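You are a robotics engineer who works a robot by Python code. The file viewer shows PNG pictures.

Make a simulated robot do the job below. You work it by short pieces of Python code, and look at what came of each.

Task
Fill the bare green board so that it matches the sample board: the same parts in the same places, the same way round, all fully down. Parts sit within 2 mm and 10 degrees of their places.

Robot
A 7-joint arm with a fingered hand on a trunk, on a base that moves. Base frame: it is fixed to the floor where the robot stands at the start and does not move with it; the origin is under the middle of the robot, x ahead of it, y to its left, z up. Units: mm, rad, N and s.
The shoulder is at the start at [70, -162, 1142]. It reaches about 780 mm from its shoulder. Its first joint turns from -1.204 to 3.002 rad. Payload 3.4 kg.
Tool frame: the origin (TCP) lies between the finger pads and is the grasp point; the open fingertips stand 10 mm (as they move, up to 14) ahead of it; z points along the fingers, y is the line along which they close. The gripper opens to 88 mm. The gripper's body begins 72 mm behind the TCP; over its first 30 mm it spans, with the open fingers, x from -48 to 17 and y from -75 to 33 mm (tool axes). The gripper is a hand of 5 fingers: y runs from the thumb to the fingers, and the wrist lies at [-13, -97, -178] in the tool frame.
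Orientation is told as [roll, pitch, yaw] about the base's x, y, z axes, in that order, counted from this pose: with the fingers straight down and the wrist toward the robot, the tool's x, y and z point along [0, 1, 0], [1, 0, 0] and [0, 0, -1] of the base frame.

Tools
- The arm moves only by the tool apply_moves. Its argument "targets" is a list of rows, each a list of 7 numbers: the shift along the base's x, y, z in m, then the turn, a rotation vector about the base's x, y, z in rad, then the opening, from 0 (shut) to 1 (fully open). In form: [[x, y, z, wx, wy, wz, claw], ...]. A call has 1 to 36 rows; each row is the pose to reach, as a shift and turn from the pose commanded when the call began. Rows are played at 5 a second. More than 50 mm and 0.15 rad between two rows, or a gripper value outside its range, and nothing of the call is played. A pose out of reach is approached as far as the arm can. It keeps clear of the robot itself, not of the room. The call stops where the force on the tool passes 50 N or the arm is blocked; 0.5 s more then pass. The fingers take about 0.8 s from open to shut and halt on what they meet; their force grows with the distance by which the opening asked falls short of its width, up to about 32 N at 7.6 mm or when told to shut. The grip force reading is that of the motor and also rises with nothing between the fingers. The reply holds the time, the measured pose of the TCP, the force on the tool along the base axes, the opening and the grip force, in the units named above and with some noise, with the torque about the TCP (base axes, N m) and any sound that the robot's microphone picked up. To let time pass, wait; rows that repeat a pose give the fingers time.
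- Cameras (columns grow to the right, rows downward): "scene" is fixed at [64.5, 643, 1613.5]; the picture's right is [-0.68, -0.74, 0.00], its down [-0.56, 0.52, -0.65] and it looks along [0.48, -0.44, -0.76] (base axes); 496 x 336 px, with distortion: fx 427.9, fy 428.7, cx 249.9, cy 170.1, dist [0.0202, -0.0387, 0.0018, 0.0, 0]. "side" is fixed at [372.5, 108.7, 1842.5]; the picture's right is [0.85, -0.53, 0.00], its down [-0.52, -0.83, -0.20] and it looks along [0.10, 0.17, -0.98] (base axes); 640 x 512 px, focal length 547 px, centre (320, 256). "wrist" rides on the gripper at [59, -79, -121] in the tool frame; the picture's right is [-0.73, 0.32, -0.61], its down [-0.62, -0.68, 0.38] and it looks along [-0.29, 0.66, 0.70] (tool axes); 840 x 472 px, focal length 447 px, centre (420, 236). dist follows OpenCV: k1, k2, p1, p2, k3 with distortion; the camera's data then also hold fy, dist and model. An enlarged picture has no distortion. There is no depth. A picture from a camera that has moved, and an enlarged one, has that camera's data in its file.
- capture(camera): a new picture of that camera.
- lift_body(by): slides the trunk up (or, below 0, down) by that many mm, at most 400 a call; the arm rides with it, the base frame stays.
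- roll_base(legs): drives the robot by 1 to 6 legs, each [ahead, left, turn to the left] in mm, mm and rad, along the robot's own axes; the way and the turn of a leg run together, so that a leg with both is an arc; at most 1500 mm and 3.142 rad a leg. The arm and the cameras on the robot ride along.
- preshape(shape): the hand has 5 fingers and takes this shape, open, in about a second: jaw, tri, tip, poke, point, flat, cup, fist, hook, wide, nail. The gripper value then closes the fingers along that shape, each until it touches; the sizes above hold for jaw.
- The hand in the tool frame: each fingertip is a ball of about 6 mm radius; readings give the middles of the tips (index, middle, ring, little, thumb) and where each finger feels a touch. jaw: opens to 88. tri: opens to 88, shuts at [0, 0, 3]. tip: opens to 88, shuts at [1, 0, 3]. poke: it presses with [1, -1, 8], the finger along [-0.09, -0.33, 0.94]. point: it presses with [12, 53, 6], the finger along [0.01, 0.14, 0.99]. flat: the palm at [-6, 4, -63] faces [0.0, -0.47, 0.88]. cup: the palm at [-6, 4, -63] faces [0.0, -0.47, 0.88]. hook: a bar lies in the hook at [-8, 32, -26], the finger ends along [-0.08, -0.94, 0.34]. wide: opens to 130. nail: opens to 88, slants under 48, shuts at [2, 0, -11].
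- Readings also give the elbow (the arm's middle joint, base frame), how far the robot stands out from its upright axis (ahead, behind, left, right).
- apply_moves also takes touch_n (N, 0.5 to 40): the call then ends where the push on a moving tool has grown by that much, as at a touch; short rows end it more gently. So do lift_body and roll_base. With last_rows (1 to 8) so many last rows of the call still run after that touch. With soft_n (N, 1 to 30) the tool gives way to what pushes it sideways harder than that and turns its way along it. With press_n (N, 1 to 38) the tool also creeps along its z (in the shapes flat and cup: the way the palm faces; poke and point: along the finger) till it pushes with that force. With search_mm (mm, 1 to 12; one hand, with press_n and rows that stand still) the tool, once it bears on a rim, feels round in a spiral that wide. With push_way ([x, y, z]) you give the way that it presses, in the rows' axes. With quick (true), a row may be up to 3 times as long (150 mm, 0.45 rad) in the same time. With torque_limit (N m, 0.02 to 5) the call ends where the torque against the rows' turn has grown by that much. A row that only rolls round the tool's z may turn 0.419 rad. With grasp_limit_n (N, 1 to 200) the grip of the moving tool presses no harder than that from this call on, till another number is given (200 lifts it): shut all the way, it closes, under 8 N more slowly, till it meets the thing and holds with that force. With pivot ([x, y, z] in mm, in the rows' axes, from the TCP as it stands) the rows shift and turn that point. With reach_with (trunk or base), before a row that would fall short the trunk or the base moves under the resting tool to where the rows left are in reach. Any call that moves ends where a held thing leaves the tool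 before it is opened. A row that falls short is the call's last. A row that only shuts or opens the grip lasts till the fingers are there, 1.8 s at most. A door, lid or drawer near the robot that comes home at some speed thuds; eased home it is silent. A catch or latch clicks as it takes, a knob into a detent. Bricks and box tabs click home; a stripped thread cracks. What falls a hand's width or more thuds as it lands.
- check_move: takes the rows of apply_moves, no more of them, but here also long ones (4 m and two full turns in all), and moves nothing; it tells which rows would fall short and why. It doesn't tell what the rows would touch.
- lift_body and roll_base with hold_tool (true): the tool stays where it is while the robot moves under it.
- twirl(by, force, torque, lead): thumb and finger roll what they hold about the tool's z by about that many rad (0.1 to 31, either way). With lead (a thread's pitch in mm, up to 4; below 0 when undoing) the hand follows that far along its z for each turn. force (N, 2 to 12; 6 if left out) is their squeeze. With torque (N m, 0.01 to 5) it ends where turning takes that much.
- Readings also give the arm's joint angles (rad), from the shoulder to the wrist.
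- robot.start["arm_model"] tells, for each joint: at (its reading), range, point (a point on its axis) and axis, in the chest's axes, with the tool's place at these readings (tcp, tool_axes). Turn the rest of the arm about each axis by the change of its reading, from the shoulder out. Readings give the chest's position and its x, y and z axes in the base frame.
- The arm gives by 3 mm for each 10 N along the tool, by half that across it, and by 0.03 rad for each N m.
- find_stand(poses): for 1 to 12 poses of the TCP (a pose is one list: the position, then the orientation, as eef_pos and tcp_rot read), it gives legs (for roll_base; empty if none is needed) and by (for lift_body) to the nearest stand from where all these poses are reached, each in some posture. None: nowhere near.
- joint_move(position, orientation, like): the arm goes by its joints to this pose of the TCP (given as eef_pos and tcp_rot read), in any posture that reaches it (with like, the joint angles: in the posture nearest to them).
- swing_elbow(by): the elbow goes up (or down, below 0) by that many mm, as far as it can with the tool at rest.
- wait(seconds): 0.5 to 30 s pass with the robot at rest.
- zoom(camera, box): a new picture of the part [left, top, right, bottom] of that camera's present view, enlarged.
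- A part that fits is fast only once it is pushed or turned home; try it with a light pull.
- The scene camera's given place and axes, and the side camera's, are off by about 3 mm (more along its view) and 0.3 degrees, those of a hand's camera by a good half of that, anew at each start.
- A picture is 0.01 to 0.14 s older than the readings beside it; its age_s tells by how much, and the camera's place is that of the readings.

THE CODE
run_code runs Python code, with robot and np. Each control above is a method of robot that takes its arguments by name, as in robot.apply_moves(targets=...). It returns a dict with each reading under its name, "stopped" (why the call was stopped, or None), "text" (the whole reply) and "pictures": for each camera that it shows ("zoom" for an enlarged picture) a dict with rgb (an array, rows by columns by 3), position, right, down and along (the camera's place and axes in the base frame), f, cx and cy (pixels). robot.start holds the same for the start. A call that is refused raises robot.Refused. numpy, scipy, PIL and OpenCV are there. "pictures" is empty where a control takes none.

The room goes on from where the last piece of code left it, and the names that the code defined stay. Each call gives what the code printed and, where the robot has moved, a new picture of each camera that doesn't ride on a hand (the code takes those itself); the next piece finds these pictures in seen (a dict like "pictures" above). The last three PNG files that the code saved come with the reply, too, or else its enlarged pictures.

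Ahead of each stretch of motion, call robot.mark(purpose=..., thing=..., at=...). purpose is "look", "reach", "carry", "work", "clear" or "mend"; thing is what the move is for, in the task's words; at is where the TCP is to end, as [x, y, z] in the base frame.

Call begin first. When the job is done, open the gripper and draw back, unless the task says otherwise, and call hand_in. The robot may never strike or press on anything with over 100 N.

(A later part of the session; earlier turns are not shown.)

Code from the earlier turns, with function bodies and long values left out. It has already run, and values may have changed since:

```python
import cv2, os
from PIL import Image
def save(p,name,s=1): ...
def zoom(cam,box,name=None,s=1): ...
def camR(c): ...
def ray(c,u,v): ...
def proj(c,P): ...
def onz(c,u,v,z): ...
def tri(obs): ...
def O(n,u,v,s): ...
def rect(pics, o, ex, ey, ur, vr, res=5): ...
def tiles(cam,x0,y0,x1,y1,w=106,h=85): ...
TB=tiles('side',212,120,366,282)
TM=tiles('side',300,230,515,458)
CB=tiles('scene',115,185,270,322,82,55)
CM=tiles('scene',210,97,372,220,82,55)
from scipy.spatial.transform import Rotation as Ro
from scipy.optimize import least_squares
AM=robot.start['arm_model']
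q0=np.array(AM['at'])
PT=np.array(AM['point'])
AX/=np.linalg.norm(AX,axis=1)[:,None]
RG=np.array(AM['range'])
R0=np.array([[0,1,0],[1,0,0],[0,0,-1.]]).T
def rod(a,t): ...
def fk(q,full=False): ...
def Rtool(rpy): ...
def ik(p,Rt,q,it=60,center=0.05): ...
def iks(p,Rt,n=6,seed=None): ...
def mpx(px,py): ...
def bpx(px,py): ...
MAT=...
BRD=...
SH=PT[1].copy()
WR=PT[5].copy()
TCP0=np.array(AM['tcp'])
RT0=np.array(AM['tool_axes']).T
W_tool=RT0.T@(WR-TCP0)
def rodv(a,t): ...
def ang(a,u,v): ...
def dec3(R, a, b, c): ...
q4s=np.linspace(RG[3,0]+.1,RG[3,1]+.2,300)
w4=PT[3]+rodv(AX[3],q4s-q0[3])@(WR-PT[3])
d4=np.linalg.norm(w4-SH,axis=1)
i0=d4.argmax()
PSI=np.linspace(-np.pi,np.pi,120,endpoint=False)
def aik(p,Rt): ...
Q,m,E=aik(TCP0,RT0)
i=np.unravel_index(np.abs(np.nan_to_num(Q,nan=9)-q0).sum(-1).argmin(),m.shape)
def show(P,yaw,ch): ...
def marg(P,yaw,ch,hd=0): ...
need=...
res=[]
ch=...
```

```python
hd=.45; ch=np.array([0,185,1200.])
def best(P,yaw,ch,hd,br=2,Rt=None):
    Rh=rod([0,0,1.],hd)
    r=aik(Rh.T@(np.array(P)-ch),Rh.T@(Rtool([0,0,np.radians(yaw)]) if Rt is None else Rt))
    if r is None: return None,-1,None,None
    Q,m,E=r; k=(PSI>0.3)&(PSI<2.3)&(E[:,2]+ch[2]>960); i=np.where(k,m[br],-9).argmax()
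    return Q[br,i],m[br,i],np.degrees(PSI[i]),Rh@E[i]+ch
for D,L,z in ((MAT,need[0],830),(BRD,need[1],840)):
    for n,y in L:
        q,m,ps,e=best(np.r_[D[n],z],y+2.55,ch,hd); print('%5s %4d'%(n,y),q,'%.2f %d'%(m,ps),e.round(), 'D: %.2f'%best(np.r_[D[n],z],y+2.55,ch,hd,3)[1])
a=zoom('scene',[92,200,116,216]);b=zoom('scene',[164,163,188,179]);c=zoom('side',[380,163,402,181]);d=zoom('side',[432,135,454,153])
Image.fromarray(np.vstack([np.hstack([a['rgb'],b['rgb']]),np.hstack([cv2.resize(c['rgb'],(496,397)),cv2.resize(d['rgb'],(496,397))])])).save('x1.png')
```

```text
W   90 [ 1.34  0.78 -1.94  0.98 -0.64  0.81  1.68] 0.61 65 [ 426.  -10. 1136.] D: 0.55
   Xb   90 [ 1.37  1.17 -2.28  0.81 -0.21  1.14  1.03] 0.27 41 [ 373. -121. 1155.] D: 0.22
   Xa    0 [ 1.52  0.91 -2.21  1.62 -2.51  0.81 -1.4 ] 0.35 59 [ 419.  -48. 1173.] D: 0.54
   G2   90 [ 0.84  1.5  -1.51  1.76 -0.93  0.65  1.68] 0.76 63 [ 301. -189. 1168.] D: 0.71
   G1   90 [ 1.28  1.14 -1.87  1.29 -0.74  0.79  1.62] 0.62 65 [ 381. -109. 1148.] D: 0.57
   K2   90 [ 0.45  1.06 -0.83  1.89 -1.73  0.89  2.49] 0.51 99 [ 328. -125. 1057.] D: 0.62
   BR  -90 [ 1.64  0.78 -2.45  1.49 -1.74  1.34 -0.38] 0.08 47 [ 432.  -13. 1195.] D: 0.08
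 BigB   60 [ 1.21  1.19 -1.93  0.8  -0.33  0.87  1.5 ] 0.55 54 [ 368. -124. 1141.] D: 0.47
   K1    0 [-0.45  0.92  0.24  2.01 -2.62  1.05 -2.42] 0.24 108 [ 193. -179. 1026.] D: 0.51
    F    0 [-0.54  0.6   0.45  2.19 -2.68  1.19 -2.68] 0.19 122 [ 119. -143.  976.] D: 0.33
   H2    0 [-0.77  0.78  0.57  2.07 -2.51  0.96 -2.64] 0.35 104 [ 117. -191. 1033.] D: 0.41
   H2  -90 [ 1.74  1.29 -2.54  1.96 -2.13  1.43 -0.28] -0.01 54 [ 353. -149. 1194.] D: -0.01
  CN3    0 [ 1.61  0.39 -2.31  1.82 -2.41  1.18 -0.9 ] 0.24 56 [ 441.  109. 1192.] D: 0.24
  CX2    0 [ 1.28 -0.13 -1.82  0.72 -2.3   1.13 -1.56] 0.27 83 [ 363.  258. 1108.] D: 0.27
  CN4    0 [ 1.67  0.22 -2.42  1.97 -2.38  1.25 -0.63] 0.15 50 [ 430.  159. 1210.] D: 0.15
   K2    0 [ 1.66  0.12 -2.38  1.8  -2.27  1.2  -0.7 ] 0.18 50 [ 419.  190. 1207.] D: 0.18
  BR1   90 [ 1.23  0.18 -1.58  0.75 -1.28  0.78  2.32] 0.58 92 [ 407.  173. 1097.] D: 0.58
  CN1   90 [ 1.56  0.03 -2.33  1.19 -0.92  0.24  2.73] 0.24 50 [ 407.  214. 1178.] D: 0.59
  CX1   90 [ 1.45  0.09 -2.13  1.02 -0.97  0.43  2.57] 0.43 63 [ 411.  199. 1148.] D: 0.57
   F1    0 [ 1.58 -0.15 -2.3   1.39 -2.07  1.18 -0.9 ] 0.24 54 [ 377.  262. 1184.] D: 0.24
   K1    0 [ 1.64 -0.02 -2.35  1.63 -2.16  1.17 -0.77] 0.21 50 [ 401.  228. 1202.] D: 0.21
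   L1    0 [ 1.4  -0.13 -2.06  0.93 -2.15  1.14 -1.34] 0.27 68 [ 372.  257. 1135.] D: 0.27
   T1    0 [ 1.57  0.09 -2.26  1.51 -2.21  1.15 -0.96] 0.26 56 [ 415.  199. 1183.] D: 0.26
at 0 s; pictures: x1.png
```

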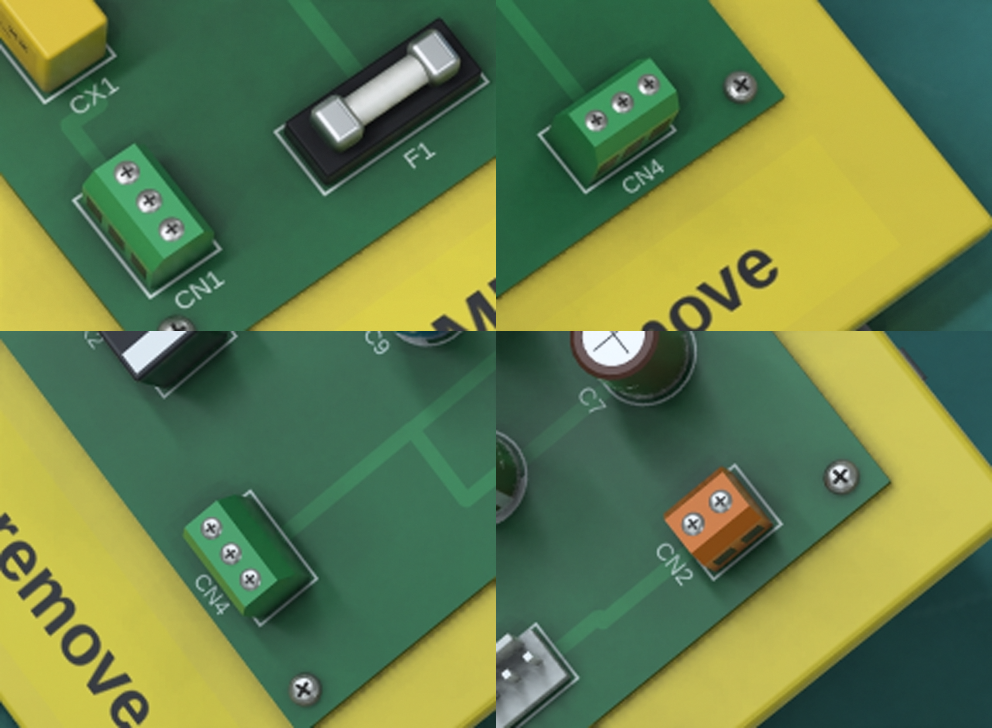

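```python
HP=dict(CX2=[(210,173),(320,168)],L1=[(246,299),(296,297),(249,364),(299,362)],CX1=[(249,467),(254,577)],CN1=[(234,679),(235,704),(236,729)],BR1=[(416,153),(476,150),(418,213),(479,211)],C1=[(441,363),(491,361)],C2=[(449,554),(499,551)],F1=[(356,723),(467,718)],
Q1=[(586,203),(712,197),(638,223),(650,223),(663,222)],T1=[(670,390),(695,389),(721,388),(746,387),(664,516),(689,515),(714,514),(739,513),(764,512)],K1=[(631,678),(632,714),(706,675),(746,673),(728,709)],D5=[(827,197),(953,191),(877,172),(889,171),(902,171)],L2=[(919,384),(922,459)],
K2=[(896,646),(878,682),(917,680),(991,642),(993,677)],C7=[(1056,144),(1081,143)],C8=[(1053,295),(1078,294)],C9=[(1074,472),(1075,497)],CN4=[(1130,709),(1155,708),(1180,706)],CN2=[(1205,155),(1206,180)],CN3=[(1208,333),(1209,353),(1210,373),(1211,393),(1212,413),(1213,433),(1214,453)])
def gray(a): return a.astype(np.float32)@np.array([.45,.1,.45],np.float32)
def ringT(r0,r1,res=10):
    n=int((r1+.35)*res); y,x=np.mgrid[-n:n+1,-n:n+1]; r=np.hypot(x,y)/res
    return cv2.GaussianBlur(np.where(r<r0,0,np.where(r<r1,1,.3)).astype(np.float32),(0,0),.2*res)
def peak(M):
    j,i=np.unravel_index(M.argmax(),M.shape)
    if not(0<j<M.shape[0]-1 and 0<i<M.shape[1]-1): return i,j,-1
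    f=lambda a,b,c:.5*(a-c)/(a-2*b+c)
    return i+f(*M[j,i-1:i+2]),j+f(*M[j-1:j+2,i]),M[j,i]
def findhole(pics,P,big=False,w=1.5,res=10):
    T=ringT(1.35,2.1) if big else ringT(.72,1.45); h=T.shape[0]/2/res+w
    im=gray(rect(pics,P,[1,0,0],[0,1,0],[-h,h-1e-6],[-h+1e-6,h],res)); M=cv2.matchTemplate(im,T,cv2.TM_CCOEFF_NORMED); i,j,s=peak(M)
    return np.array(P)+np.array([(i+T.shape[0]/2)/res-h,h-(j+T.shape[0]/2)/res,0]),s
HN=[];HW=[];HB=[]
for n,L in HP.items():
    for k,p in enumerate(L):
        big=n in('Q1','D5') and k<2
        P,s=findhole(TB,np.r_[bpx(*p),822.5],big,w=.8); HN.append(n);HW.append(P);HB.append(big)
HW=np.array(HW);HN=np.array(HN);HB=np.array(HB)
th=np.radians(2.55); 
for n in ('CX2','CX1','F1','Q1','D5','CN3','T1','L1','BR1','K1','K2','C1','C7','CN1'):
    H=HW[HN==n][:,:2]-BRD[n]; ex=np.array([np.sin(th),-np.cos(th)]);ey=np.array([np.cos(th),np.sin(th)]); print(n,np.c_[H@ex,H@ey].round(2).tolist())
L=[robot.capture(camera='wrist') for i in range(6)]
print(L[0]['text']); print(np.array([l['pictures']['wrist']['position'] for l in L])); print(np.array([l['pictures']['wrist']['along'] for l in L])*1000)
```

```text
CX2 [[-10.89, -0.09], [11.18, -0.07]]
CX1 [[-0.07, 10.91], [0.01, -11.22]]
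F1 [[-11.08, -0.14], [11.02, -0.09]]
Q1 [[-12.51, -1.72], [12.6, -1.67], [-2.45, -6.21], [0.04, -6.2], [2.53, -6.19]]
D5 [[-12.56, 1.51], [12.55, 1.53], [-2.51, 6.05], [-0.01, 6.03], [2.47, 6.05]]
CN3 [[0.06, 11.99], [0.09, 7.96], [0.08, 3.95], [0.08, -0.06], [0.12, -4.09], [0.12, -8.1], [0.12, -12.12]]
T1 [[-7.54, 12.42], [-2.49, 12.46], [2.54, 12.47], [7.58, 12.48], [-10.01, -12.68], [-4.97, -12.68], [0.06, -12.67], [5.06, -12.67], [10.12, -12.66]]
L1 [[-5.01, 6.57], [5.03, 6.56], [-4.99, -6.51], [5.07, -6.5]]
BR1 [[-5.95, 6.01], [6.14, 6.04], [-5.92, -6.04], [6.15, -6.05]]
K1 [[-12.02, 3.36], [-12.02, -3.67], [3.06, 3.37], [11.09, 3.39], [7.08, -3.64]]
K2 [[-7.02, 3.39], [-11.02, -3.64], [-2.99, -3.63], [12.07, 3.4], [12.07, -3.62]]
C1 [[-4.97, -0.07], [5.01, -0.07]]
C7 [[-2.36, -0.13], [2.56, -0.14]]
CN1 [[0.02, 4.92], [0.03, -0.1], [0.05, -5.14]]
taken
[[ 146.9  212.2 1254.4]
 [ 146.9  212.2 1254.4]
 [ 146.9  212.2 1254.4]
 [ 146.9  212.2 1254.4]
 [ 146.9  212.2 1254.4]
 [ 146.9  212.2 1254.4]]
[[ 656.4 -290.1 -696.4]
 [ 656.4 -290.1 -696.4]
 [ 656.4 -290.1 -696.4]
 [ 656.4 -290.1 -696.4]
 [ 656.4 -290.1 -696.4]
 [ 656.4 -290.1 -696.4]]
at 0 s; pictures: none, as the robot has not moved
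```

```python
BC=HW.mean(0); SC=1.004
bex=np.array([np.sin(th),-np.cos(th),0]);bey=np.array([np.cos(th),np.sin(th),0])
HL=np.c_[(HW-BC)@bex,(HW-BC)@bey,np.zeros(len(HW))]/SC   # board-frame holes
def wz(P,half=70,cam0=None):
    c=cam0 or robot.capture(camera='wrist')['pictures']['wrist']; u,v=proj(c,P); hh=half*472/840
    u=np.clip(u,half,840-half);v=np.clip(v,hh,472-hh)
    return zoom('wrist',[int(u-half),int(v-hh),int(u+half),int(v+hh)])
def wtiles(Ps,half=70):
    c=robot.capture(camera='wrist')['pictures']['wrist']; uv=proj(c,Ps); hh=half*472/840; out=[]
    uv=uv[(uv[:,0]>8)&(uv[:,0]<832)&(uv[:,1]>8)&(uv[:,1]<464)&((Ps-c['position'])@c['along']>0)]
    while len(uv):
        a=uv[uv[:,0].argmin()]; k=(uv[:,0]<a[0]+1.4*half)&(np.abs(uv[:,1]-a[1])<.7*hh); ce=(uv[k].min(0)+uv[k].max(0))/2
        u=np.clip(ce[0],half,840-half);v=np.clip(ce[1],hh,472-hh)
        out.append(zoom('wrist',[int(u-half),int(v-hh),int(u+half),int(v+hh)]))
        uv=uv[~(k|((np.abs(uv[:,0]-u)<.7*half)&(np.abs(uv[:,1]-v)<.6*hh)))]
    return c,out
MP=np.array([np.r_[v,825] for v in MAT.values()])
VIEWS=[]
def view(tag):
    c,t=wtiles(np.r_[HW,MP]); VIEWS.append(dict(tag=tag,c=c,t=t,st=last)); return c
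last=robot.start; view('start'); print(len(VIEWS[-1]['t']))
robot.mark(purpose='reach',thing='parts on the mat',at=[138,422,1191])
last=robot.roll_base(legs=[[43,182,0.45]]); print(last['text']); view('rolled')
last=robot.lift_body(by=58); 
last=robot.preshape(shape='tip'); print(last['text']); save(view('tip'),'w1.png')
```

```text
12
time_s: 2.1
eef_pos: [139.8, 422.6, 1134.2]
tcp_rot: [0.0, 0.0, 0.446]
ft_force: [-0.3, 0.2, 0.1]
moment: [0.0, -0.03, 0.02]
opening: 87.6
grasp_force: 0.0
shape: jaw
fingertips: [[5.1, 48.8, 2.4], [-8.9, 49.7, 3.2], [-23.1, 50.0, 0.0], [-36.1, 48.6, -15.8], [-0.4, -50.5, 1.2]]
joint angles: [2.681, -0.141, -1.491, 2.026, 1.993, -1.384, 2.147]
elbow: [219.9, 194.5, 1414.0]
trunk travel left (down, up): [-628.0, 312.0]
robot x, y, heading: [-0.3, 185.9, 0.446]
stands out: [290.0, 261.0, 261.0, 261.0]
chest position: [0.9, 186.8, 1142.4]
chest axes: [[0.9027, 0.4303, -0.0001], [-0.4303, 0.9027, -0.0001], [0.0, 0.0002, 1.0]]
time_s: 4.3
eef_pos: [139.8, 422.7, 1192.1]
tcp_rot: [0.0, 0.0, 0.446]
ft_force: [0.3, -0.9, -0.1]
moment: [-0.01, -0.02, 0.05]
opening: 85.4
grasp_force: 0.1
shape: tip
fingertips: [[0.3, 48.4, 2.2], [-8.2, -3.7, -35.6], [-21.5, -5.8, -42.1], [-31.0, -7.3, -46.8], [-0.4, -50.5, 1.2]]
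joint angles: [2.681, -0.141, -1.489, 2.026, 1.991, -1.384, 2.147]
elbow: [222.9, 193.9, 1471.9]
trunk travel left (down, up): [-686.0, 254.0]
robot x, y, heading: [-0.3, 186.0, 0.446]
stands out: [282.0, 261.0, 261.0, 261.0]
chest position: [1.3, 186.5, 1199.3]
chest axes: [[0.9026, 0.4304, 0.0], [-0.4304, 0.9026, 0.0003], [0.0001, -0.0003, 1.0]]
at 4 s; pictures: scene, side, w1.png
```

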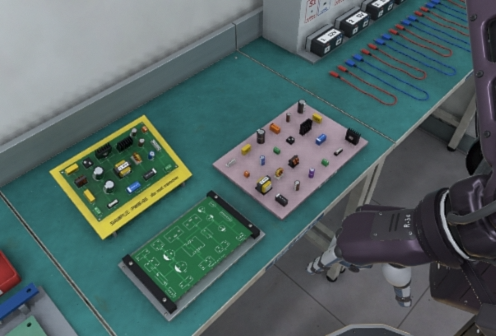

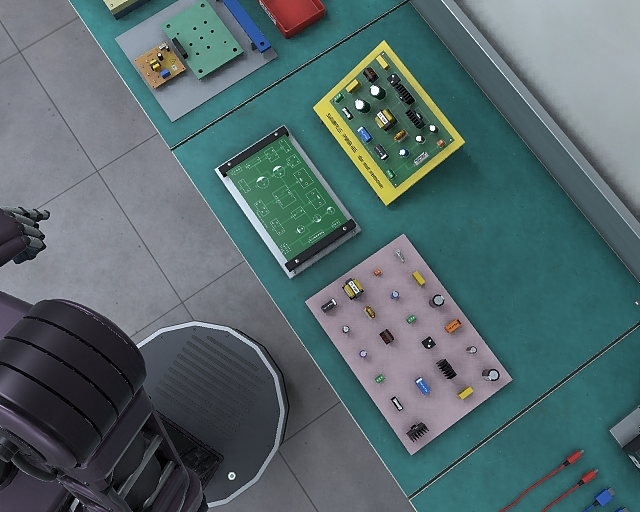

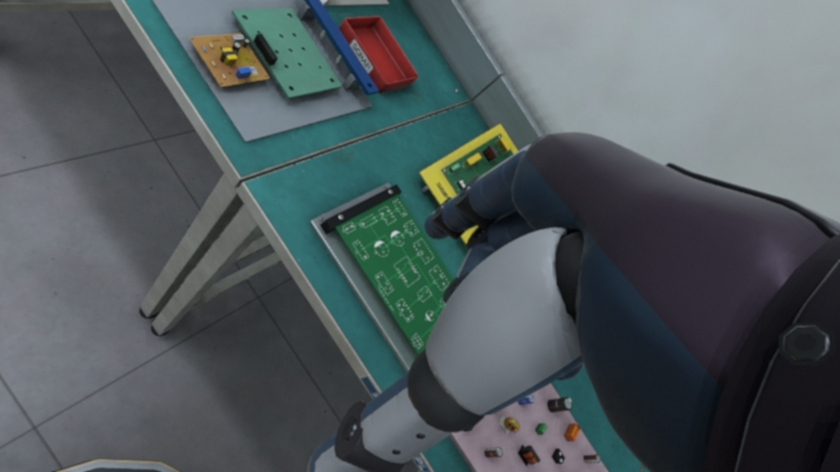

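```python
zoom('scene',[295,195,465,320],'x1',2); zoom('side',[0,185,106,270],'x2',1.5)
def boardobs(V,Bpose=None,cams=None,w=1.5,glob=True,thr=.7):
    # returns [(hole index, cam, uv)]
    W=HW if Bpose is None else Bpose; pics=V['t'] if cams is None else cams; sh=np.zeros(3)
    if glob:
        ref=gray(rect(TB,BC,[1,0,0],[0,1,0],[-60,60],[-100,100],3)); im=gray(rect(pics,W.mean(0),[1,0,0],[0,1,0],[-75,75],[-115,115],3))
        hp=lambda a:a-cv2.GaussianBlur(a,(0,0),3)
        i,j,s=peak(cv2.matchTemplate(hp(im),hp(ref),cv2.TM_CCOEFF_NORMED)); sh=np.array([i/3-15,15-j/3,0]); print('shift',sh,round(float(s),2))
    out=[]
    for k in range(len(W)):
        if HN[k] in('Q1','D5') and not HB[k]: continue
        P=W[k]+sh; sc=[min(*(proj(c,P)),*(np.array(c['rgb'].shape[1::-1])-proj(c,P))) for c in pics]
        if not sc or max(sc)<20: continue
        c=pics[int(np.argmax(sc))]; P2,s=findhole([c],P,HB[k],w=w)
        if s>thr: out.append((k,c,proj(c,P2),P2-W[k],s))
    return out
for V in VIEWS:
    V['ob']=boardobs(V); d=np.array([o[3] for o in V['ob']]); print(V['tag'],len(d),d.mean(0),d.std(0))
VC=dict(t=CB); VC['ob']=boardobs(VC); d=np.array([o[3] for o in VC['ob']]); print('scene',len(d),d.mean(0),d.std(0))
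for V in VIEWS:
    st=V['st']; Rt=Rtool(st['tcp_rot']); print(Rt.T@(V['c']['position']-st['eef_pos']),(camR(V['c'])@Rt*1000).round().ravel())
```

```text
shift [3.08 4.78 0.  ] 0.65
start 48 [3.09 4.77 0.  ] [0.09 0.2  0.  ]
shift [1.57 1.65 0.  ] 0.52
rolled 38 [1.57 1.61 0.  ] [0.21 0.15 0.  ]
shift [1.04 3.75 0.  ] 0.6
tip 52 [1.08 3.69 0.  ] [0.26 0.2  0.  ]
shift [0.96 0.56 0.  ] 0.57
scene 64 [0.98 0.51 0.  ] [0.41 0.18 0.  ]
[  59.28  -80.12 -121.08] [-725.  323. -608. -624. -681.  383. -290.  657.  696.]
[  58.45  -79.13 -119.4 ] [-726.  322. -607. -622. -682.  383. -291.  656.  696.]
[  58.81  -78.95 -119.8 ] [-727.  322. -606. -623. -682.  384. -290.  657.  696.]
at 4 s; pictures: x1.png, x2.png
```

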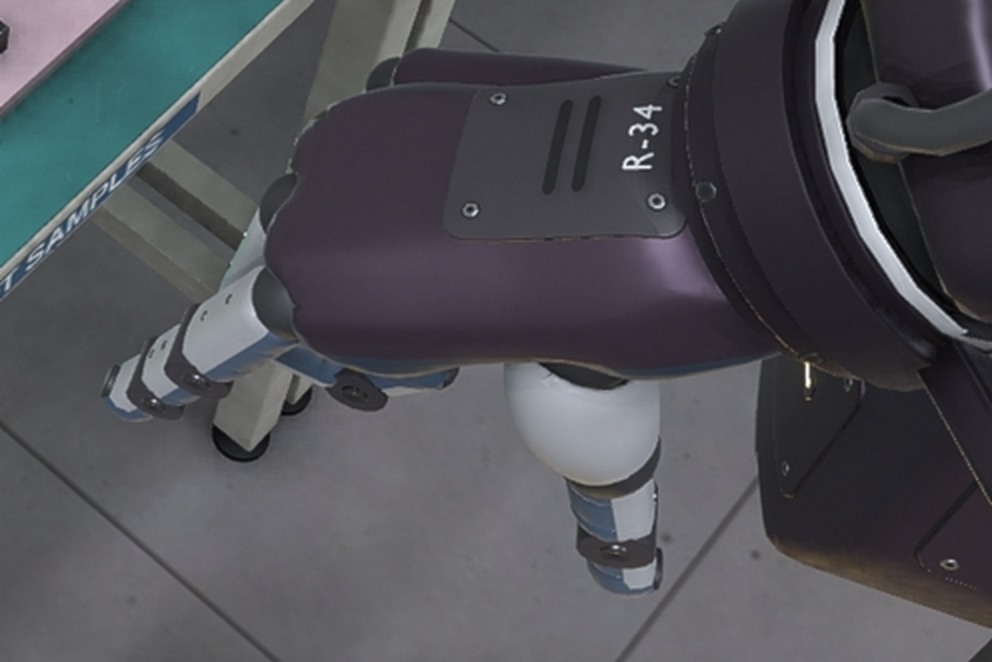

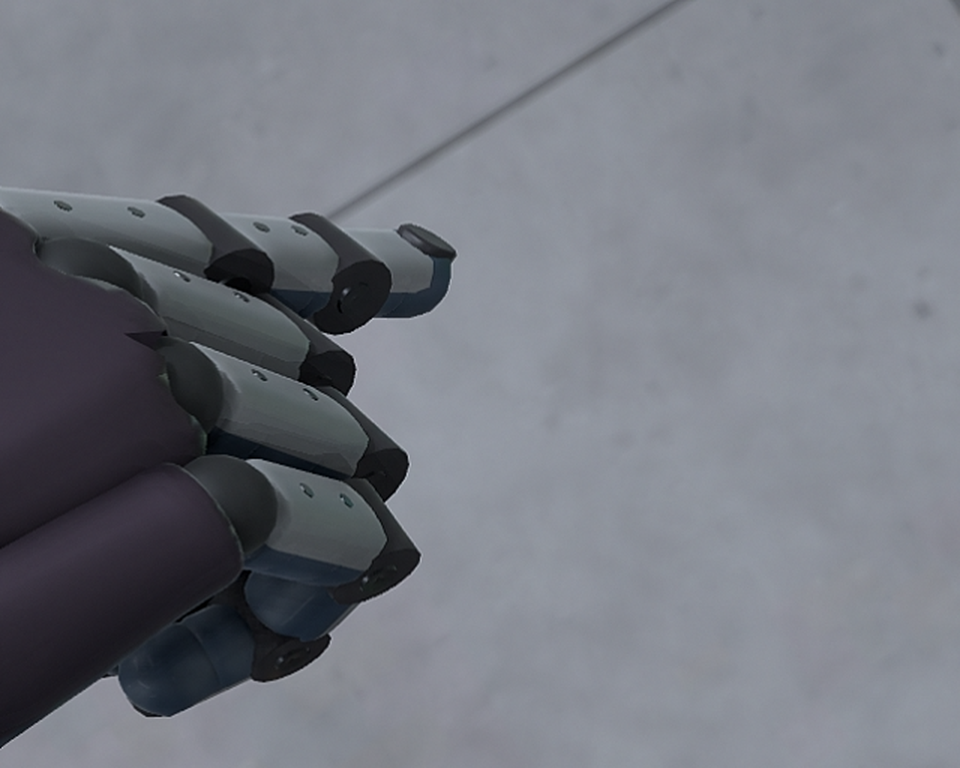

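```python
MNT=[]; 
def note_mount(st,c):
    Rt=Rtool(st['tcp_rot']); MNT.append((Rt.T@(c['position']-st['eef_pos']),camR(c)@Rt))
for V in VIEWS: note_mount(V['st'],V['c'])
def mount():
    return np.mean([m[0] for m in MNT],0),Ro.from_matrix([m[1] for m in MNT]).mean().as_matrix()
def wcap():
    return robot.capture(camera='wrist')['pictures']['wrist']
def pose(c=None):
    c=c or wcap(); t,Rm=mount(); Rt=Rm.T@camR(c); return c['position']-Rt@t,Rt
def rpy(Rt): return Ro.from_matrix(Rt@R0.T).as_euler('xyz')
def Ry(deg): return Rtool([0,0,np.radians(deg)])
GO=1.0
def plan(wps,R1,op1=None,p0=None,Rs=None,vmax=42,acc=14,rot=(0,1),ops=(0,1),rad=40,op0=None,wmax=.135):
    """rounded polyline from present pose through wps; turn to R1 within the fraction rot of the way"""
    if p0 is None: p0,Rs=pose()
    op0=GO if op0 is None else op0; op1=op0 if op1 is None else op1
    W=[np.array(p0,float)]+[np.array(w,float) for w in wps]; pts=[W[0]]
    for i in range(1,len(W)-1):
        a,b,c=W[i-1:i+2]; la,lc=np.linalg.norm(b-a),np.linalg.norm(c-b)
        ra=min(rad,la*(.6 if i==1 else .5)); rc=min(rad,lc*(.6 if i==len(W)-2 else .5)); A=b+(a-b)*ra/la; C=b+(c-b)*rc/lc
        for t in np.linspace(0,1,12): pts.append((1-t)**2*A+2*t*(1-t)*b+t*t*C)
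    pts.append(W[-1]); pts=np.array(pts); s=np.r_[0,np.cumsum(np.linalg.norm(np.diff(pts,axis=0),axis=1))]; L=max(s[-1],1e-6)
    rv=Ro.from_matrix(R1@Rs.T).as_rotvec()
    dy=rpy(R1)[2]-rpy(Rs)[2]
    if abs(dy)>2.5 and rv[2]*dy<0: rv=rv*(1-2*np.pi/np.linalg.norm(rv))
    ss=np.linspace(0,L,600); fr=lambda x,r:np.clip((x/L-r[0])/(r[1]-r[0]),0,1)
    sm=lambda x:.5*x+.5*(3*x*x-2*x**3)
    A=np.linalg.norm(rv); th_=A*sm(fr(ss,rot)); v=np.minimum(vmax,wmax/np.maximum(np.gradient(th_,ss),1e-9)); v[0]=v[-1]=1e-3; ds=ss[1]
    for i in range(1,len(v)): v[i]=min(v[i],np.sqrt(v[i-1]**2+2*acc*ds))
    for i in range(len(v)-2,-1,-1): v[i]=min(v[i],np.sqrt(v[i+1]**2+2*acc*ds))
    T=np.r_[0,np.cumsum(ds/((v[1:]+v[:-1])/2))]; n=max(1,int(np.ceil(T[-1]))); sk=np.interp(np.arange(1,n+1)/n*T[-1],T,ss); rows=[]
    for x in sk:
        p=np.array([np.interp(x,s,pts[:,k]) for k in range(3)])
        rows.append([*((p-W[0])/1000),*(rv*sm(fr(x,rot))),float(np.clip(op0+(op1-op0)*fr(x,ops),0,1))])
    return [[float(a) for a in r] for r in rows]
LOG=[]
def run(rows,quiet=False,**kw):
    global last,GO
    last=robot.apply_moves(targets=rows,**kw); GO=rows[-1][6]; c=wcap(); note_mount(last,c); p,Rt=pose(c); LOG.append((last,c))
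    if not quiet: print('t%.1f'%last['time_s'],len(rows),'rows p',p,'rpy',np.degrees(rpy(Rt)),'F',last['ft_force'],'op',last['opening'],'g',last['grasp_force'],'STOP' if last['stopped'] else '',last['stopped'] or '')
    return last
def go(wps,yaw,op=None,check=True,kw={},**k):
    rows=plan(wps,Ry(yaw) if np.isscalar(yaw) else yaw,op,**k)
    return run(rows,**kw)
Y0=2.55
rows=plan([[380,170,1010]],Ry(12),.5); print(len(rows)); print(robot.check_move(targets=rows)['text'])
robot.mark(purpose='reach',thing='blue relay K1',at=[510,-20,880])
run(rows); save(view('mid'),'w1.png'); print(last['text'])
```

```text
13
would fall short: row 6, 7, 8, 9, 10, 11, 12, 13 (row 6: joint 4 at its end (1 is at the shoulder); short by 28.0 mm and 0.017 rad; the last pose is in reach with the trunk moved by -200.0 mm; with reach_with the robot looks for a place from which the rows are in reach)
fingertips at the last pose, as now bent (base frame): [[426.0, 180.0, 1008.0], [378.0, 162.0, 1046.0], [378.0, 148.0, 1052.0], [379.0, 138.0, 1057.0], [330.0, 160.0, 1009.0]]
t6.1 13 rows p [ 232.3   328.93 1122.95] rpy [-0.    0.22 20.71] F [-0.2, 0.4, 0.5] op 73.7 g 0.0  
time_s: 6.1
eef_pos: [233.1, 328.6, 1123.7]
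tcp_rot: [-0.003, 0.002, 0.362]
ft_force: [-0.2, 0.4, 0.5]
moment: [0.01, -0.02, 0.01]
opening: 73.7
grasp_force: 0.0
shape: tip
fingertips: [[0.4, 36.7, 5.3], [-7.4, -3.5, -39.8], [-20.9, -5.3, -47.2], [-30.7, -7.3, -52.3], [-0.8, -41.0, 2.1]]
joint angles: [2.635, 0.117, -1.768, 2.51, 1.759, -1.194, 2.367]
elbow: [279.4, 129.2, 1467.6]
out of reach, approached as far as the arm can: row 6 (row 6: joint 4 at its end (1 is at the shoulder); short by 29.0 mm and 0.017 rad)
joints allow a turn about the tool's z of: [1.745, 0.0]
trunk travel left (down, up): [-686.0, 254.0]
robot x, y, heading: [-0.3, 186.0, 0.446]
stands out: [314.0, 261.0, 261.0, 261.0]
chest position: [1.4, 186.6, 1200.2]
chest axes: [[0.9026, 0.4304, -0.0001], [-0.4304, 0.9026, 0.0006], [0.0003, -0.0005, 1.0]]
at 6 s; pictures: scene, side, w1.png
```

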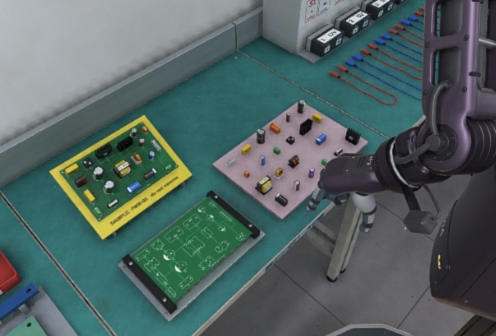

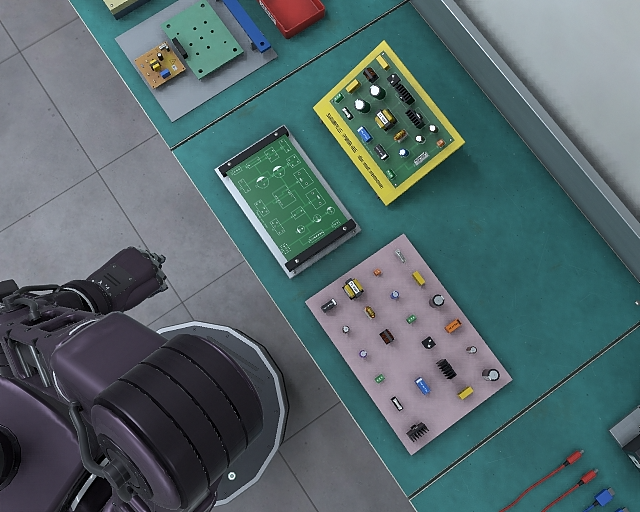

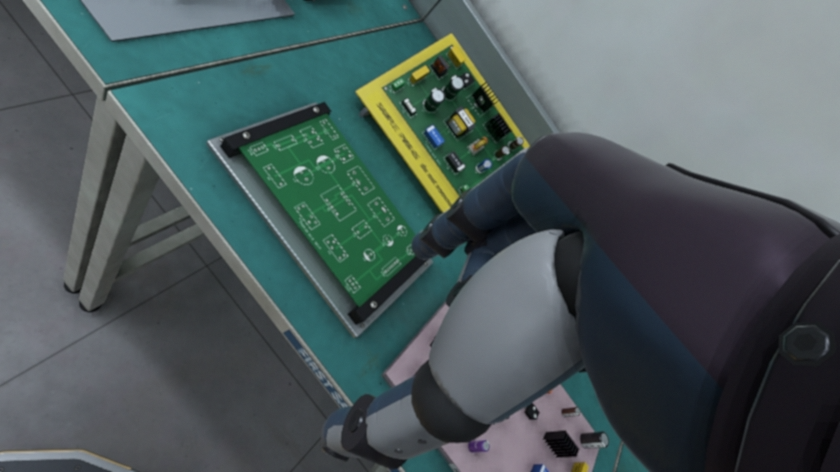

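```python
class Short(Exception): pass
def chk(rows):
    t=robot.check_move(targets=rows)['text']
    if 'short' in t: raise Short(t)
    return t
def go(wps,yaw,op=None,kw={},**k):
    rows=plan(wps,Ry(yaw) if np.isscalar(yaw) else yaw,op,**k); chk(rows)
    return run(rows,**kw)
rows=plan([[430,310,1000],[490,130,940]],Ry(Y0),.42,rad=120); print(len(rows)); print(robot.check_move(targets=rows)['text'])
rows2=plan([[430,310,1000],[500,100,930],[510,-20,870]],Ry(Y0),.42,rad=120); print(robot.check_move(targets=rows2)['text'])
chk(rows); chk(rows2)
run(rows); save(view('mid2'),'w1.png'); print(last['text'])
```

```text
13
would fall short: row 2, 3 (row 2: joint 4 at its end (1 is at the shoulder); short by 11.0 mm and 0.0 rad; another posture of the arm reaches the last pose; with reach_with the robot looks for a place from which the rows are in reach)
fingertips at the last pose, as now bent (base frame): [[525.0, 131.0, 935.0], [485.0, 122.0, 980.0], [483.0, 109.0, 987.0], [482.0, 99.0, 992.0], [447.0, 128.0, 938.0]]
would fall short: row 2, 3, 4 (row 2: joint 4 at its end (1 is at the shoulder); short by 11.0 mm and 0.0 rad; another posture of the arm reaches the last pose; with reach_with the robot looks for a place from which the rows are in reach)
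fingertips at the last pose, as now bent (base frame): [[545.0, -19.0, 865.0], [505.0, -28.0, 910.0], [503.0, -41.0, 917.0], [502.0, -51.0, 922.0], [467.0, -22.0, 868.0]]
Traceback (most recent call last):
  File "code20", line 12, in <module>
    chk(rows); chk(rows2)
    ~~~^^^^^^
  File "code20", line 5, in chk
    if 'short' in t: raise Short(t)
                     ^^^^^^^^^^^^^^
Short: would fall short: row 2, 3 (row 2: joint 4 at its end (1 is at the shoulder); short by 11.0 mm and 0.0 rad; another posture of the arm reaches the last pose; with reach_with the robot looks for a place from which the rows are in reach)
fingertips at the last pose, as now bent (base frame): [[525.0, 131.0, 935.0], [485.0, 122.0, 980.0], [483.0, 109.0, 987.0], [482.0, 99.0, 992.0], [447.0, 128.0, 938.0]]
at 6 s; pictures: scene, side
```

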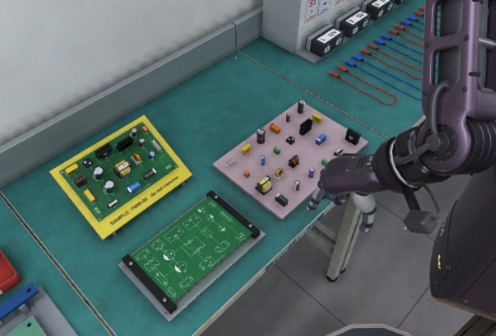

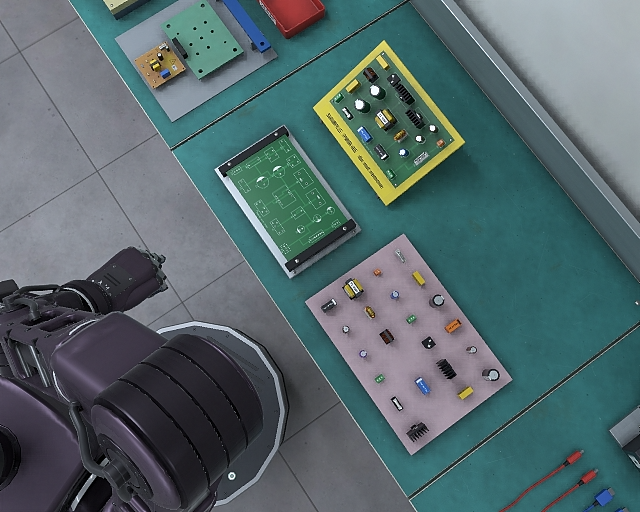

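```python
rows=plan([[420,370,1020],[520,150,915]],Ry(Y0),.42,rad=150); print(len(rows)); print(robot.check_move(targets=rows)['text'])
rows2=plan([[420,370,1020],[520,150,915],[510,-20,870]],Ry(Y0),.42,rad=150); print(robot.check_move(targets=rows2)['text'])
chk(rows); chk(rows2)
run(rows); save(view('mid2'),'w1.png'); print(last['text'])
```

```text
14
every row is in reach
fingertips at the last pose, as now bent (base frame): [[555.0, 151.0, 910.0], [515.0, 142.0, 955.0], [513.0, 129.0, 962.0], [512.0, 119.0, 967.0], [477.0, 148.0, 913.0]]
every row is in reach
fingertips at the last pose, as now bent (base frame): [[545.0, -19.0, 865.0], [505.0, -28.0, 910.0], [503.0, -41.0, 917.0], [502.0, -51.0, 922.0], [467.0, -22.0, 868.0]]
t10.2 14 rows p [519.84 150.17 916.39] rpy [0.23 0.01 2.66] F [-0.3, 0.0, -0.4] op 37.6 g 0.1  
time_s: 10.2
eef_pos: [521.0, 150.0, 917.6]
tcp_rot: [-0.001, -0.002, 0.048]
ft_force: [-0.3, 0.0, -0.4]
moment: [0.04, 0.0, -0.01]
opening: 37.6
grasp_force: 0.1
shape: tip
fingertips: [[-0.6, 24.3, 3.9], [-7.4, -3.5, -39.8], [-20.7, -6.3, -46.5], [-29.9, -6.3, -51.4], [-0.3, -26.8, 2.1]]
joint angles: [1.765, 1.098, -2.236, 2.201, 0.632, -1.196, 1.817]
elbow: [393.6, -98.3, 1215.0]
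joints allow a turn about the tool's z of: [1.745, -0.873]
trunk travel left (down, up): [-686.0, 254.0]
robot x, y, heading: [-0.3, 186.0, 0.446]
stands out: [495.0, 261.0, 261.0, 501.0]
chest position: [3.4, 186.1, 1200.4]
chest axes: [[0.9027, 0.4304, -0.0005], [-0.4304, 0.9026, 0.002], [0.0013, -0.0016, 1.0]]
at 10 s; pictures: scene, side, w1.png
```

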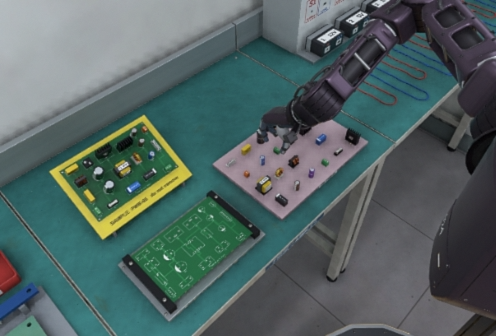

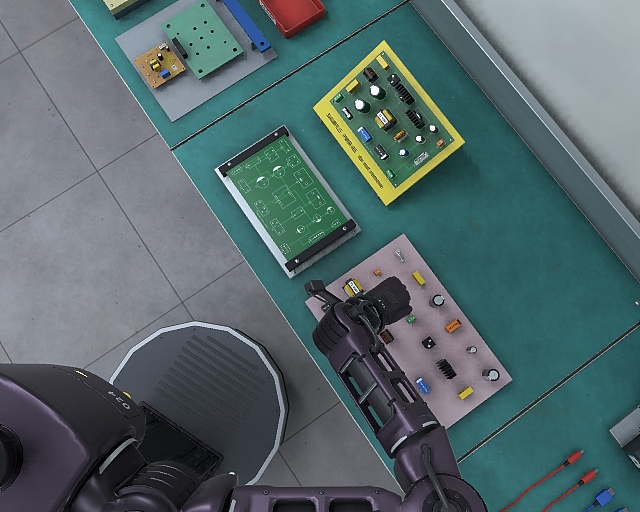

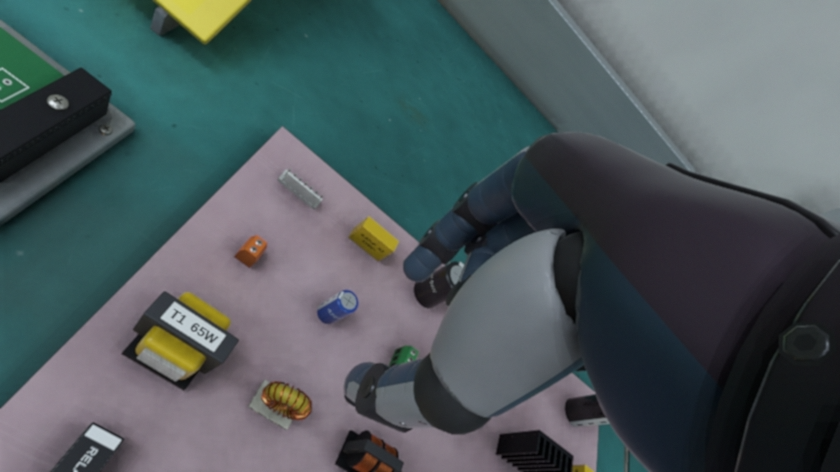

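```python
from scipy.sparse import lil_matrix
CAL=dict(side=np.zeros(6),scene=np.zeros(6),wrist=np.zeros(6))
def kind(c): return 'side' if abs(c['position'][2]-1842.5)<.2 else 'scene' if abs(c['position'][2]-1613.5)<.2 else 'wrist'
def fix(c,d=None,e=None):
    if c.get('fixed'): return c
    d=CAL[kind(c)] if d is None else d
    if e is not None: d=d+e
    R=camR(c); o=dict(c); o['position']=c['position']+R.T@d[:3]; R2=Ro.from_rotvec(d[3:]/1000).as_matrix()@R
    o['right'],o['down'],o['along']=R2; o['fixed']=True; return o
def fx(L): return [fix(c) for c in L]
def hp(a,s=8): a=a.astype(np.float32); return cv2.GaussianBlur(a,(0,0),1.5)-cv2.GaussianBlur(a,(0,0),s)
def pick(pics,P,mm=6):
    sc=[]
    for c in pics:
        f=fix(c); dep=(P-f['position'])@f['along']; uv=proj(f,P); m=min(*uv,*(np.array(c['rgb'].shape[1::-1])-uv))*dep/c['f']; sc.append(m if dep>0 else -1)
    if not sc or max(sc)<mm: return None
    return pics[int(np.argmax(sc))]
def matchpt(P,ref,c,hs,w=3,res=8):
    a=hp(rect([fix(ref)],P,bex,bey,[-hs[0]-3,hs[0]+3],[-hs[1]-3,hs[1]+3],res))[3*res:-3*res,3*res:-3*res]
    b=hp(rect([fix(c)],P,bex,bey,[-hs[0]-w-3,hs[0]+w+3],[-hs[1]-w-3,hs[1]+w+3],res))[3*res:-3*res,3*res:-3*res]
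    i,j,s=peak(cv2.matchTemplate(b,a,cv2.TM_CCOEFF_NORMED)); P2=P+bex*(i/res-w)+bey*(w-j/res); return P2,s
HS=dict(BigA=(8,8),BigB=(8,8),BrA=(4.5,4.5),BrB=(4.5,4.5),Blue=(4.5,4.5),Or=(2.5,4.5),G1=(2.5,7),G2=(2.5,7),BR=(7,7),T=(14,5.5),K1=(13.5,5.5),K2=(5.5,13.5))
H0=dict(BigA=36,BigB=36,BrA=25,BrB=25,Blue=25,Or=14,G1=14,G2=14,BR=7,T=31,K1=16,K2=16)
TOPpx=dict(BigA=(592,193),BigB=(1252,162),BrA=(407,889),BrB=(1027,182),Blue=(385,438),Or=(171,457),G1=(601,437),G2=(837,873),BR=(814,432),T=(176,671),K1=(1044,638),K2=(191,901))
FP={};FO=[]   # free points, their observations
for n in HS:
    P=np.r_[mpx(*TOPpx[n]),830]; ref=pick(TM,P); uv=proj(ref,P); best_=None
    for h in np.arange(-4,4.1,1)+H0[n]:
        P=onz(ref,*uv,811+h); c=pick(CM,P); P2,s=matchpt(P,ref,c,HS[n],w=6)
        if best_ is None or s>best_[0]: best_=(s,h,c,proj(c,P2))
    s,h,c,uv2=best_; FP[n],e=tri([(ref,*uv),(c,*uv2)]); FO+=[(n,ref,uv,-1),(n,c,uv2,-1)]; print(n,round(float(s),2),h,FP[n],np.round(e,2))
```

```text
BigA 0.9 35.0 [619.49  93.06 844.36] [1.49 1.49]
BigB 0.88 39.0 [627.27 -69.24 845.39] [1.94 1.94]
BrA 0.93 23.0 [448.38 138.72 835.06] [1.18 1.18]
BrB 0.91 22.0 [624.8  -15.2  834.94] [1.78 1.78]
Blue 0.9 21.0 [560.76 144.31 834.45] [1.28 1.28]
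Or 0.83 16.0 [558.   198.53 823.06] [1.18 1.18]
G1 0.76 15.0 [563.15  90.43 823.84] [1.47 1.47]
G2 0.65 16.0 [453.43  31.1  824.72] [1.48 1.48]
BR 0.94 7.0 [565.59  36.49 818.08] [1.59 1.59]
T 0.96 34.0 [501.79 195.68 840.79] [1.09 1.09]
K1 0.88 17.0 [512.37 -20.59 826.62] [1.64 1.64]
K2 0.94 17.0 [445.91 193.14 825.89] [1.02 1.02]
at 10 s; pictures: none, as the robot has not moved
```

```python
BP=np.array([BC[0],BC[1],BC[2],0.,0,0,0])  # x y z yaw(mrad) tiltx tilty scale(1e-3)
def bR(b): return Ro.from_rotvec([b[4]/1000,b[5]/1000,b[3]/1000]).as_matrix()@np.c_[bex,bey,[0,0,1]]
def bw(L,b=None):
    b=BP if b is None else b; return b[:3]+(np.asarray(L)*(1+b[6]/1000))@bR(b).T
BO=[]
for k in range(len(HW)):
    c=pick(TB,HW[k],3); BO.append((k,c,proj(c,HW[k]),-1))
BO+=[(o[0],o[1],o[2],-1) for o in VC['ob']]
REF={n:c for n,c,uv,v in FO if kind(c)=='side'}; GONE=set()
def addview(i,w=4,thr=.72,glob=False,hw=1.5,verbose=True):
    global BO,FO
    V=VIEWS[i]; BO=[o for o in BO if o[3]!=i]; FO=[o for o in FO if o[3]!=i]; F=fx(V['t']); idm={id(f):c for f,c in zip(F,V['t'])}
    ob=boardobs(dict(t=F),bw(HL),glob=glob,w=hw)
    BO+=[(o[0],idm[id(o[1])],o[2],i) for o in ob]; s=''
    if ob: d=np.array([o[3] for o in ob]); s+='board %d %s '%(len(ob),np.median(d,0)[:2])
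    for n in FP:
        if n in GONE or n not in REF: continue
        uv=[o[2] for o in FO if o[0]==n and o[1] is REF[n]][0]; P=onz(fix(REF[n]),*uv,FP[n][2]); c=pick(V['t'],P,7)
        if c is None: continue
        P2,sc=matchpt(P,REF[n],c,HS[n],w=w)
        if sc>thr: FO.append((n,c,proj(fix(c),P2),i)); s+='%s%s '%(n,(P2-P)[:2].round(1))
    if verbose: print(V['tag'],s)
def BA(sv=(.15,.3),show=True):
    global BP
    names=list(FP); vs=sorted({o[3] for o in BO+FO}-{-1}); nv=len(vs); vi={v:k for k,v in enumerate(vs)}
    x0=np.r_[CAL['side'],CAL['scene'],CAL['wrist'],BP,np.ravel([FP[n] for n in names]),np.zeros(6*nv)]; o1=25+3*len(names)
    ob=BO+FO; nb=len(BO); ko=np.array([['side','scene','wrist'].index(kind(o[1])) for o in ob]); vo=np.array([vi.get(o[3],nv) for o in ob])
    Rc=np.array([camR(o[1]) for o in ob]); Pc=np.array([o[1]['position'] for o in ob]); xy=np.array([(o[2]-[o[1]['cx'],o[1]['cy']])/o[1]['f'] for o in ob])
    hi=np.array([o[0] for o in BO]); fi=np.array([names.index(o[0]) for o in FO])
    def res(x,raw=False):
        d=x[:18].reshape(3,6)[ko]+np.r_[x[o1:].reshape(-1,6),np.zeros((1,6))][vo]
        P=np.r_[bw(HL[hi],x[18:25]),x[25:o1].reshape(-1,3)[fi]]
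        q=Ro.from_rotvec(d[:,3:]/1000).apply(np.einsum('nij,nj->ni',Rc,P-Pc)-d[:,:3]); r=q[:,:2]-xy*q[:,2:]
        if raw: return r
        r=r/np.r_[np.full(nb,.15),np.full(len(FO),.12)][:,None]
        r=r/(1+(r**2).sum(1,keepdims=True)/6)**.35
        return np.r_[r.ravel(),x[:18]/np.array([3,3,5,5,5,5]*2+[1.7,1.7,2.8,3,3,3]),x[22:24]/.3,x[24]/1.,(x[o1:].reshape(-1,6)/np.repeat(sv,3)).ravel()]
    s=least_squares(res,x0,method='lm'); x=s.x; sd=np.sqrt(np.diag(np.linalg.inv(s.jac.T@s.jac)))
    CAL['side'],CAL['scene'],CAL['wrist']=x[:18].reshape(3,6); BP=x[18:25]
    for k,n in enumerate(names): FP[n]=x[25+3*k:28+3*k]
    r=res(x,True)
    if show:
        for k,n in enumerate(CAL): print(n,CAL[n],'+-',sd[6*k:6*k+6])
        print('board',BP,'+-',sd[18:25]); print('rms',np.sqrt((r[:nb]**2).mean()),np.sqrt((r[nb:]**2).mean()),'views',np.abs(x[o1:].reshape(-1,6)).max(0))
        if show>1:
            for k,n in enumerate(names): print(n,FP[n],sd[25+3*k:28+3*k])
    return r
for i in range(4): addview(i,w=7,glob=True)
addview(4,w=7)
BA();
for i in range(5): addview(i,w=2)
r=BA(show=2)
```

```text
shift [3.08 4.78 0.  ] 0.65
start board 48 [3.07 4.63] BigA[2.8 4.8] BrA[2.4 4.3] Blue[2.7 4.6] Or[2.9 4.5] G1[2.3 4.8] BR[2.4 4.9] T[2.7 4.4] K1[2.2 5.1] K2[2.6 4.3] 
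shift [1.57 1.65 0.  ] 0.52
rolled board 38 [1.55 1.73] BrA[1.4 3.1] BrB[0.9 4.9] Blue[1.3 3.2] BR[1.1 4.2] K2[1.5 2.7] 
shift [1.04 3.75 0.  ] 0.6
tip board 52 [1.06 3.76] BigA[0.7 6.1] BrA[1.2 5.2] Blue[0.9 5.4] BR[0.9 6.5] 
shift [2.37 3.9  0.  ] 0.8
mid board 63 [2.39 3.8 ] BrB[1.3 6.3] BR[1.6 5.7] 
mid2 Blue[2.5 3.5] Or[2.5 3.6] T[2.2 3.5] 
side [ 0.07 -3.88  3.03 -0.05 -0.02  3.96] +- [1.41 1.29 1.7  1.12 1.23 0.8 ]
scene [-2.87 -1.59  1.19  1.65 -1.01 -1.04] +- [0.98 1.3  1.5  0.65 0.78 0.78]
wrist [-0.49 -0.52  0.35  0.43 -3.22  1.7 ] +- [1.11 0.84 1.41 0.54 0.45 0.66]
board [491.82 413.32 824.84   3.9   -0.19  -0.24  -0.61] +- [0.88 0.79 1.81 0.8  0.27 0.28 0.7 ]
rms 0.022576575639828702 0.037321488721045015 views [0.23 0.48 0.16 0.85 0.51 0.65]
start board 48 [0.28 0.09] BigA[ 0.1 -0.2] BrA[0. 0.] Blue[ 0.  -0.1] Or[ 0.2 -0.1] G1[-0.  -0.2] BR[-0.  -0.2] T[0.1 0. ] K1[-0.1 -0.2] K2[0.1 0. ] 
rolled board 38 [-0.12 -1.13] BrA[ 0.2 -1.1] BrB[ 0.6 -1.4] Blue[ 0.2 -1.2] BR[ 0.4 -1.3] K2[ 0.1 -1.2] 
tip board 52 [-0.28  0.72] BigA[0.  0.9] BrA[0.  0.8] BrB[0.2 0.9] Blue[-0.   0.8] BR[0.1 0.9] 
mid board 63 [0.45 0.59] BigB[-0.   0.8] BrB[0.1 0.6] BR[0.2 0.6] 
mid2 board 1 [ 0.08 -0.5 ] Blue[-0.2  0. ] Or[ 0.  -0.2] T[ 0. -0.] 
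side [ 0.33 -3.94  2.97 -0.16 -0.22  3.83] +- [1.39 1.28 1.7  1.11 1.22 0.8 ]
scene [-3.29 -1.71  1.23  1.79 -1.09 -1.12] +- [0.95 1.29 1.5  0.63 0.78 0.78]
wrist [-0.47 -0.68  0.74  0.57 -3.12  1.63] +- [1.11 0.83 1.4  0.53 0.45 0.65]
board [492.41 413.4  824.23   3.77  -0.19  -0.2    0.12] +- [0.83 0.79 1.78 0.8  0.27 0.27 0.6 ]
rms 0.02391759581799068 0.036213185240094224 views [0.25 0.49 0.18 0.84 0.51 0.66]
BigA [621.04  96.39 845.58] [0.79 0.83 1.8 ]
BigB [629.27 -65.69 845.78] [0.78 0.86 1.81]
BrA [450.64 141.53 835.56] [0.72 0.73 1.79]
BrB [626.65 -11.64 835.73] [0.78 0.85 1.8 ]
Blue [562.49 147.39 835.6 ] [0.77 0.79 1.79]
Or [559.68 201.43 824.31] [0.79 0.79 1.8 ]
G1 [565.05  93.54 824.54] [0.76 0.8  1.8 ]
G2 [455.87  34.01 824.82] [0.7  0.74 1.81]
BR [567.6   39.74 818.77] [0.75 0.8  1.8 ]
T [503.69 198.52 841.78] [0.75 0.76 1.79]
K1 [514.7  -17.49 826.78] [0.72 0.78 1.81]
K2 [448.07 195.84 826.66] [0.74 0.73 1.79]
at 10 s; pictures: none, as the robot has not moved
```

```python
for V in VIEWS:
    print(V['tag'],V['c']['position'],np.ptp([c['position'] for c in V['t']],axis=0),np.ptp([c['along'] for c in V['t']],axis=0)*1000,V['t'][-1]['position'],V['t'][-1]['age_s'])
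for m in MNT: print(m[0],Ro.from_matrix(m[1]@mount()[1].T).as_rotvec()*1000)
print(robot.capture(camera='wrist').keys()); print(wcap()['position'])
r=robot.find_stand(poses=[[510,-20,870,0,0,0]]); print(r.keys())
r=robot.check_move(targets=[[0,0,0,0,0,0,.42]]); print(r.keys(),r['text'])
```

```text
start [ 146.9  212.2 1254.4] [0. 0. 0.] [0. 0. 0.] [ 146.9  212.2 1254.4] 0.043
rolled [  43.2  441.2 1253.6] [0. 0. 0.] [0. 0. 0.] [  43.2  441.2 1253.6] 0.046
tip [  43.2  441.7 1311.9] [0. 0. 0.] [0. 0. 0.] [  43.2  441.7 1311.9] 0.028
mid [ 137.5  356.1 1243.2] [0. 0. 0.] [0. 0. 0.] [ 137.5  356.1 1243.2] 0.048
mid2 [ 437.5  204.8 1036.4] [0. 0. 0.] [0. 0. 0.] [ 437.5  204.8 1036.4] 0.036
[  59.28  -80.12 -121.08] [-0.27  0.39  1.9 ]
[  58.45  -79.13 -119.4 ] [0.94 0.22 0.07]
[  58.81  -78.95 -119.8 ] [-0.22  1.35 -0.32]
[  59.22  -79.9  -119.52] [ 0.25 -0.61  0.39]
[  58.62  -80.54 -119.02] [-0.71 -1.35 -2.05]
dict_keys(['stopped', 'text', 'taken', 'pictures'])
[ 437.5  204.8 1036.4]
dict_keys(['stopped', 'text', 'legs', 'by', 'pictures'])
dict_keys(['stopped', 'text', 'every row is in reach', 'fingertips at the last pose, as now bent (base frame)', 'pictures']) every row is in reach
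fingertips at the last pose, as now bent (base frame): [[542.0, 151.0, 911.0], [515.0, 142.0, 955.0], [513.0, 129.0, 961.0], [512.0, 120.0, 967.0], [492.0, 149.0, 913.0]]
at 10 s; pictures: scene, side
```

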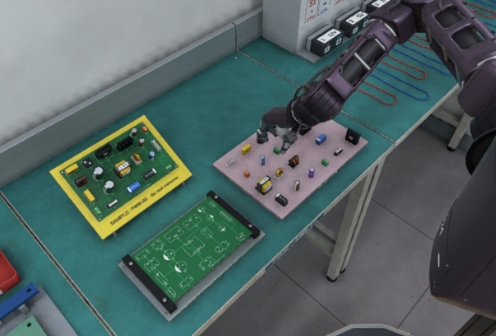

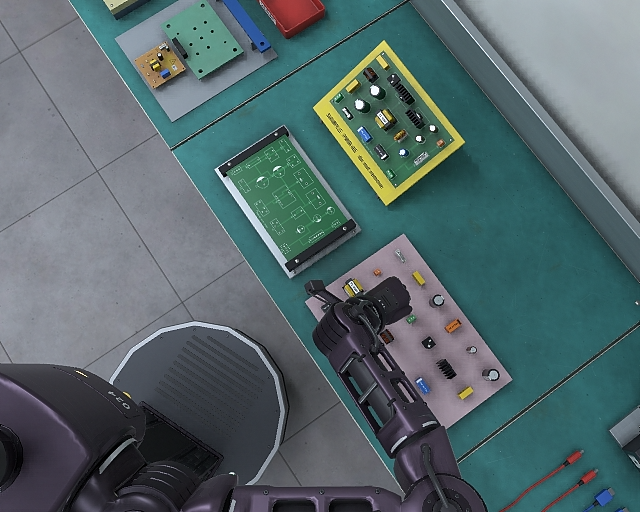

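```python
def toolpt(L,c=None):
    p,Rt=pose(c); return p+np.asarray(L,float)@Rt.T
def draw(c,Ps,name=None,s=1.,col=(255,0,0),rad=None,lines=(),im=None):
    f=fix(c)
    if im is None: im=cv2.resize(c['rgb'],None,fx=s,fy=s,interpolation=cv2.INTER_CUBIC)
    for P in Ps:
        uv=proj(f,P)*s-.5; dep=(P-f['position'])@f['along']; q=tuple(int(a) for a in np.round(uv*16))
        cv2.circle(im,q,int(16*(rad*f['f']/dep*s if rad else 2)),col,1,cv2.LINE_AA,4)
    for a,b in lines: cv2.line(im,tuple(int(x) for x in (proj(f,a)*s-.5)*16),tuple(int(x) for x in (proj(f,b)*s-.5)*16),col,1,cv2.LINE_AA,4)
    if name: Image.fromarray(im).save(name+'.png')
    return im
tips=toolpt(last['fingertips'])
a=zoom('scene',[245,105,325,160]); draw(a,tips,'x1',2,rad=6)
a=zoom('side',[350,265,430,329]); draw(a,tips,'x2',1.5,rad=6)
a=zoom('wrist',[250,220,610,422]); draw(a,tips,'x3',1.4,rad=6)
```

```text
at 10 s; pictures: x1.png, x2.png, x3.png
```

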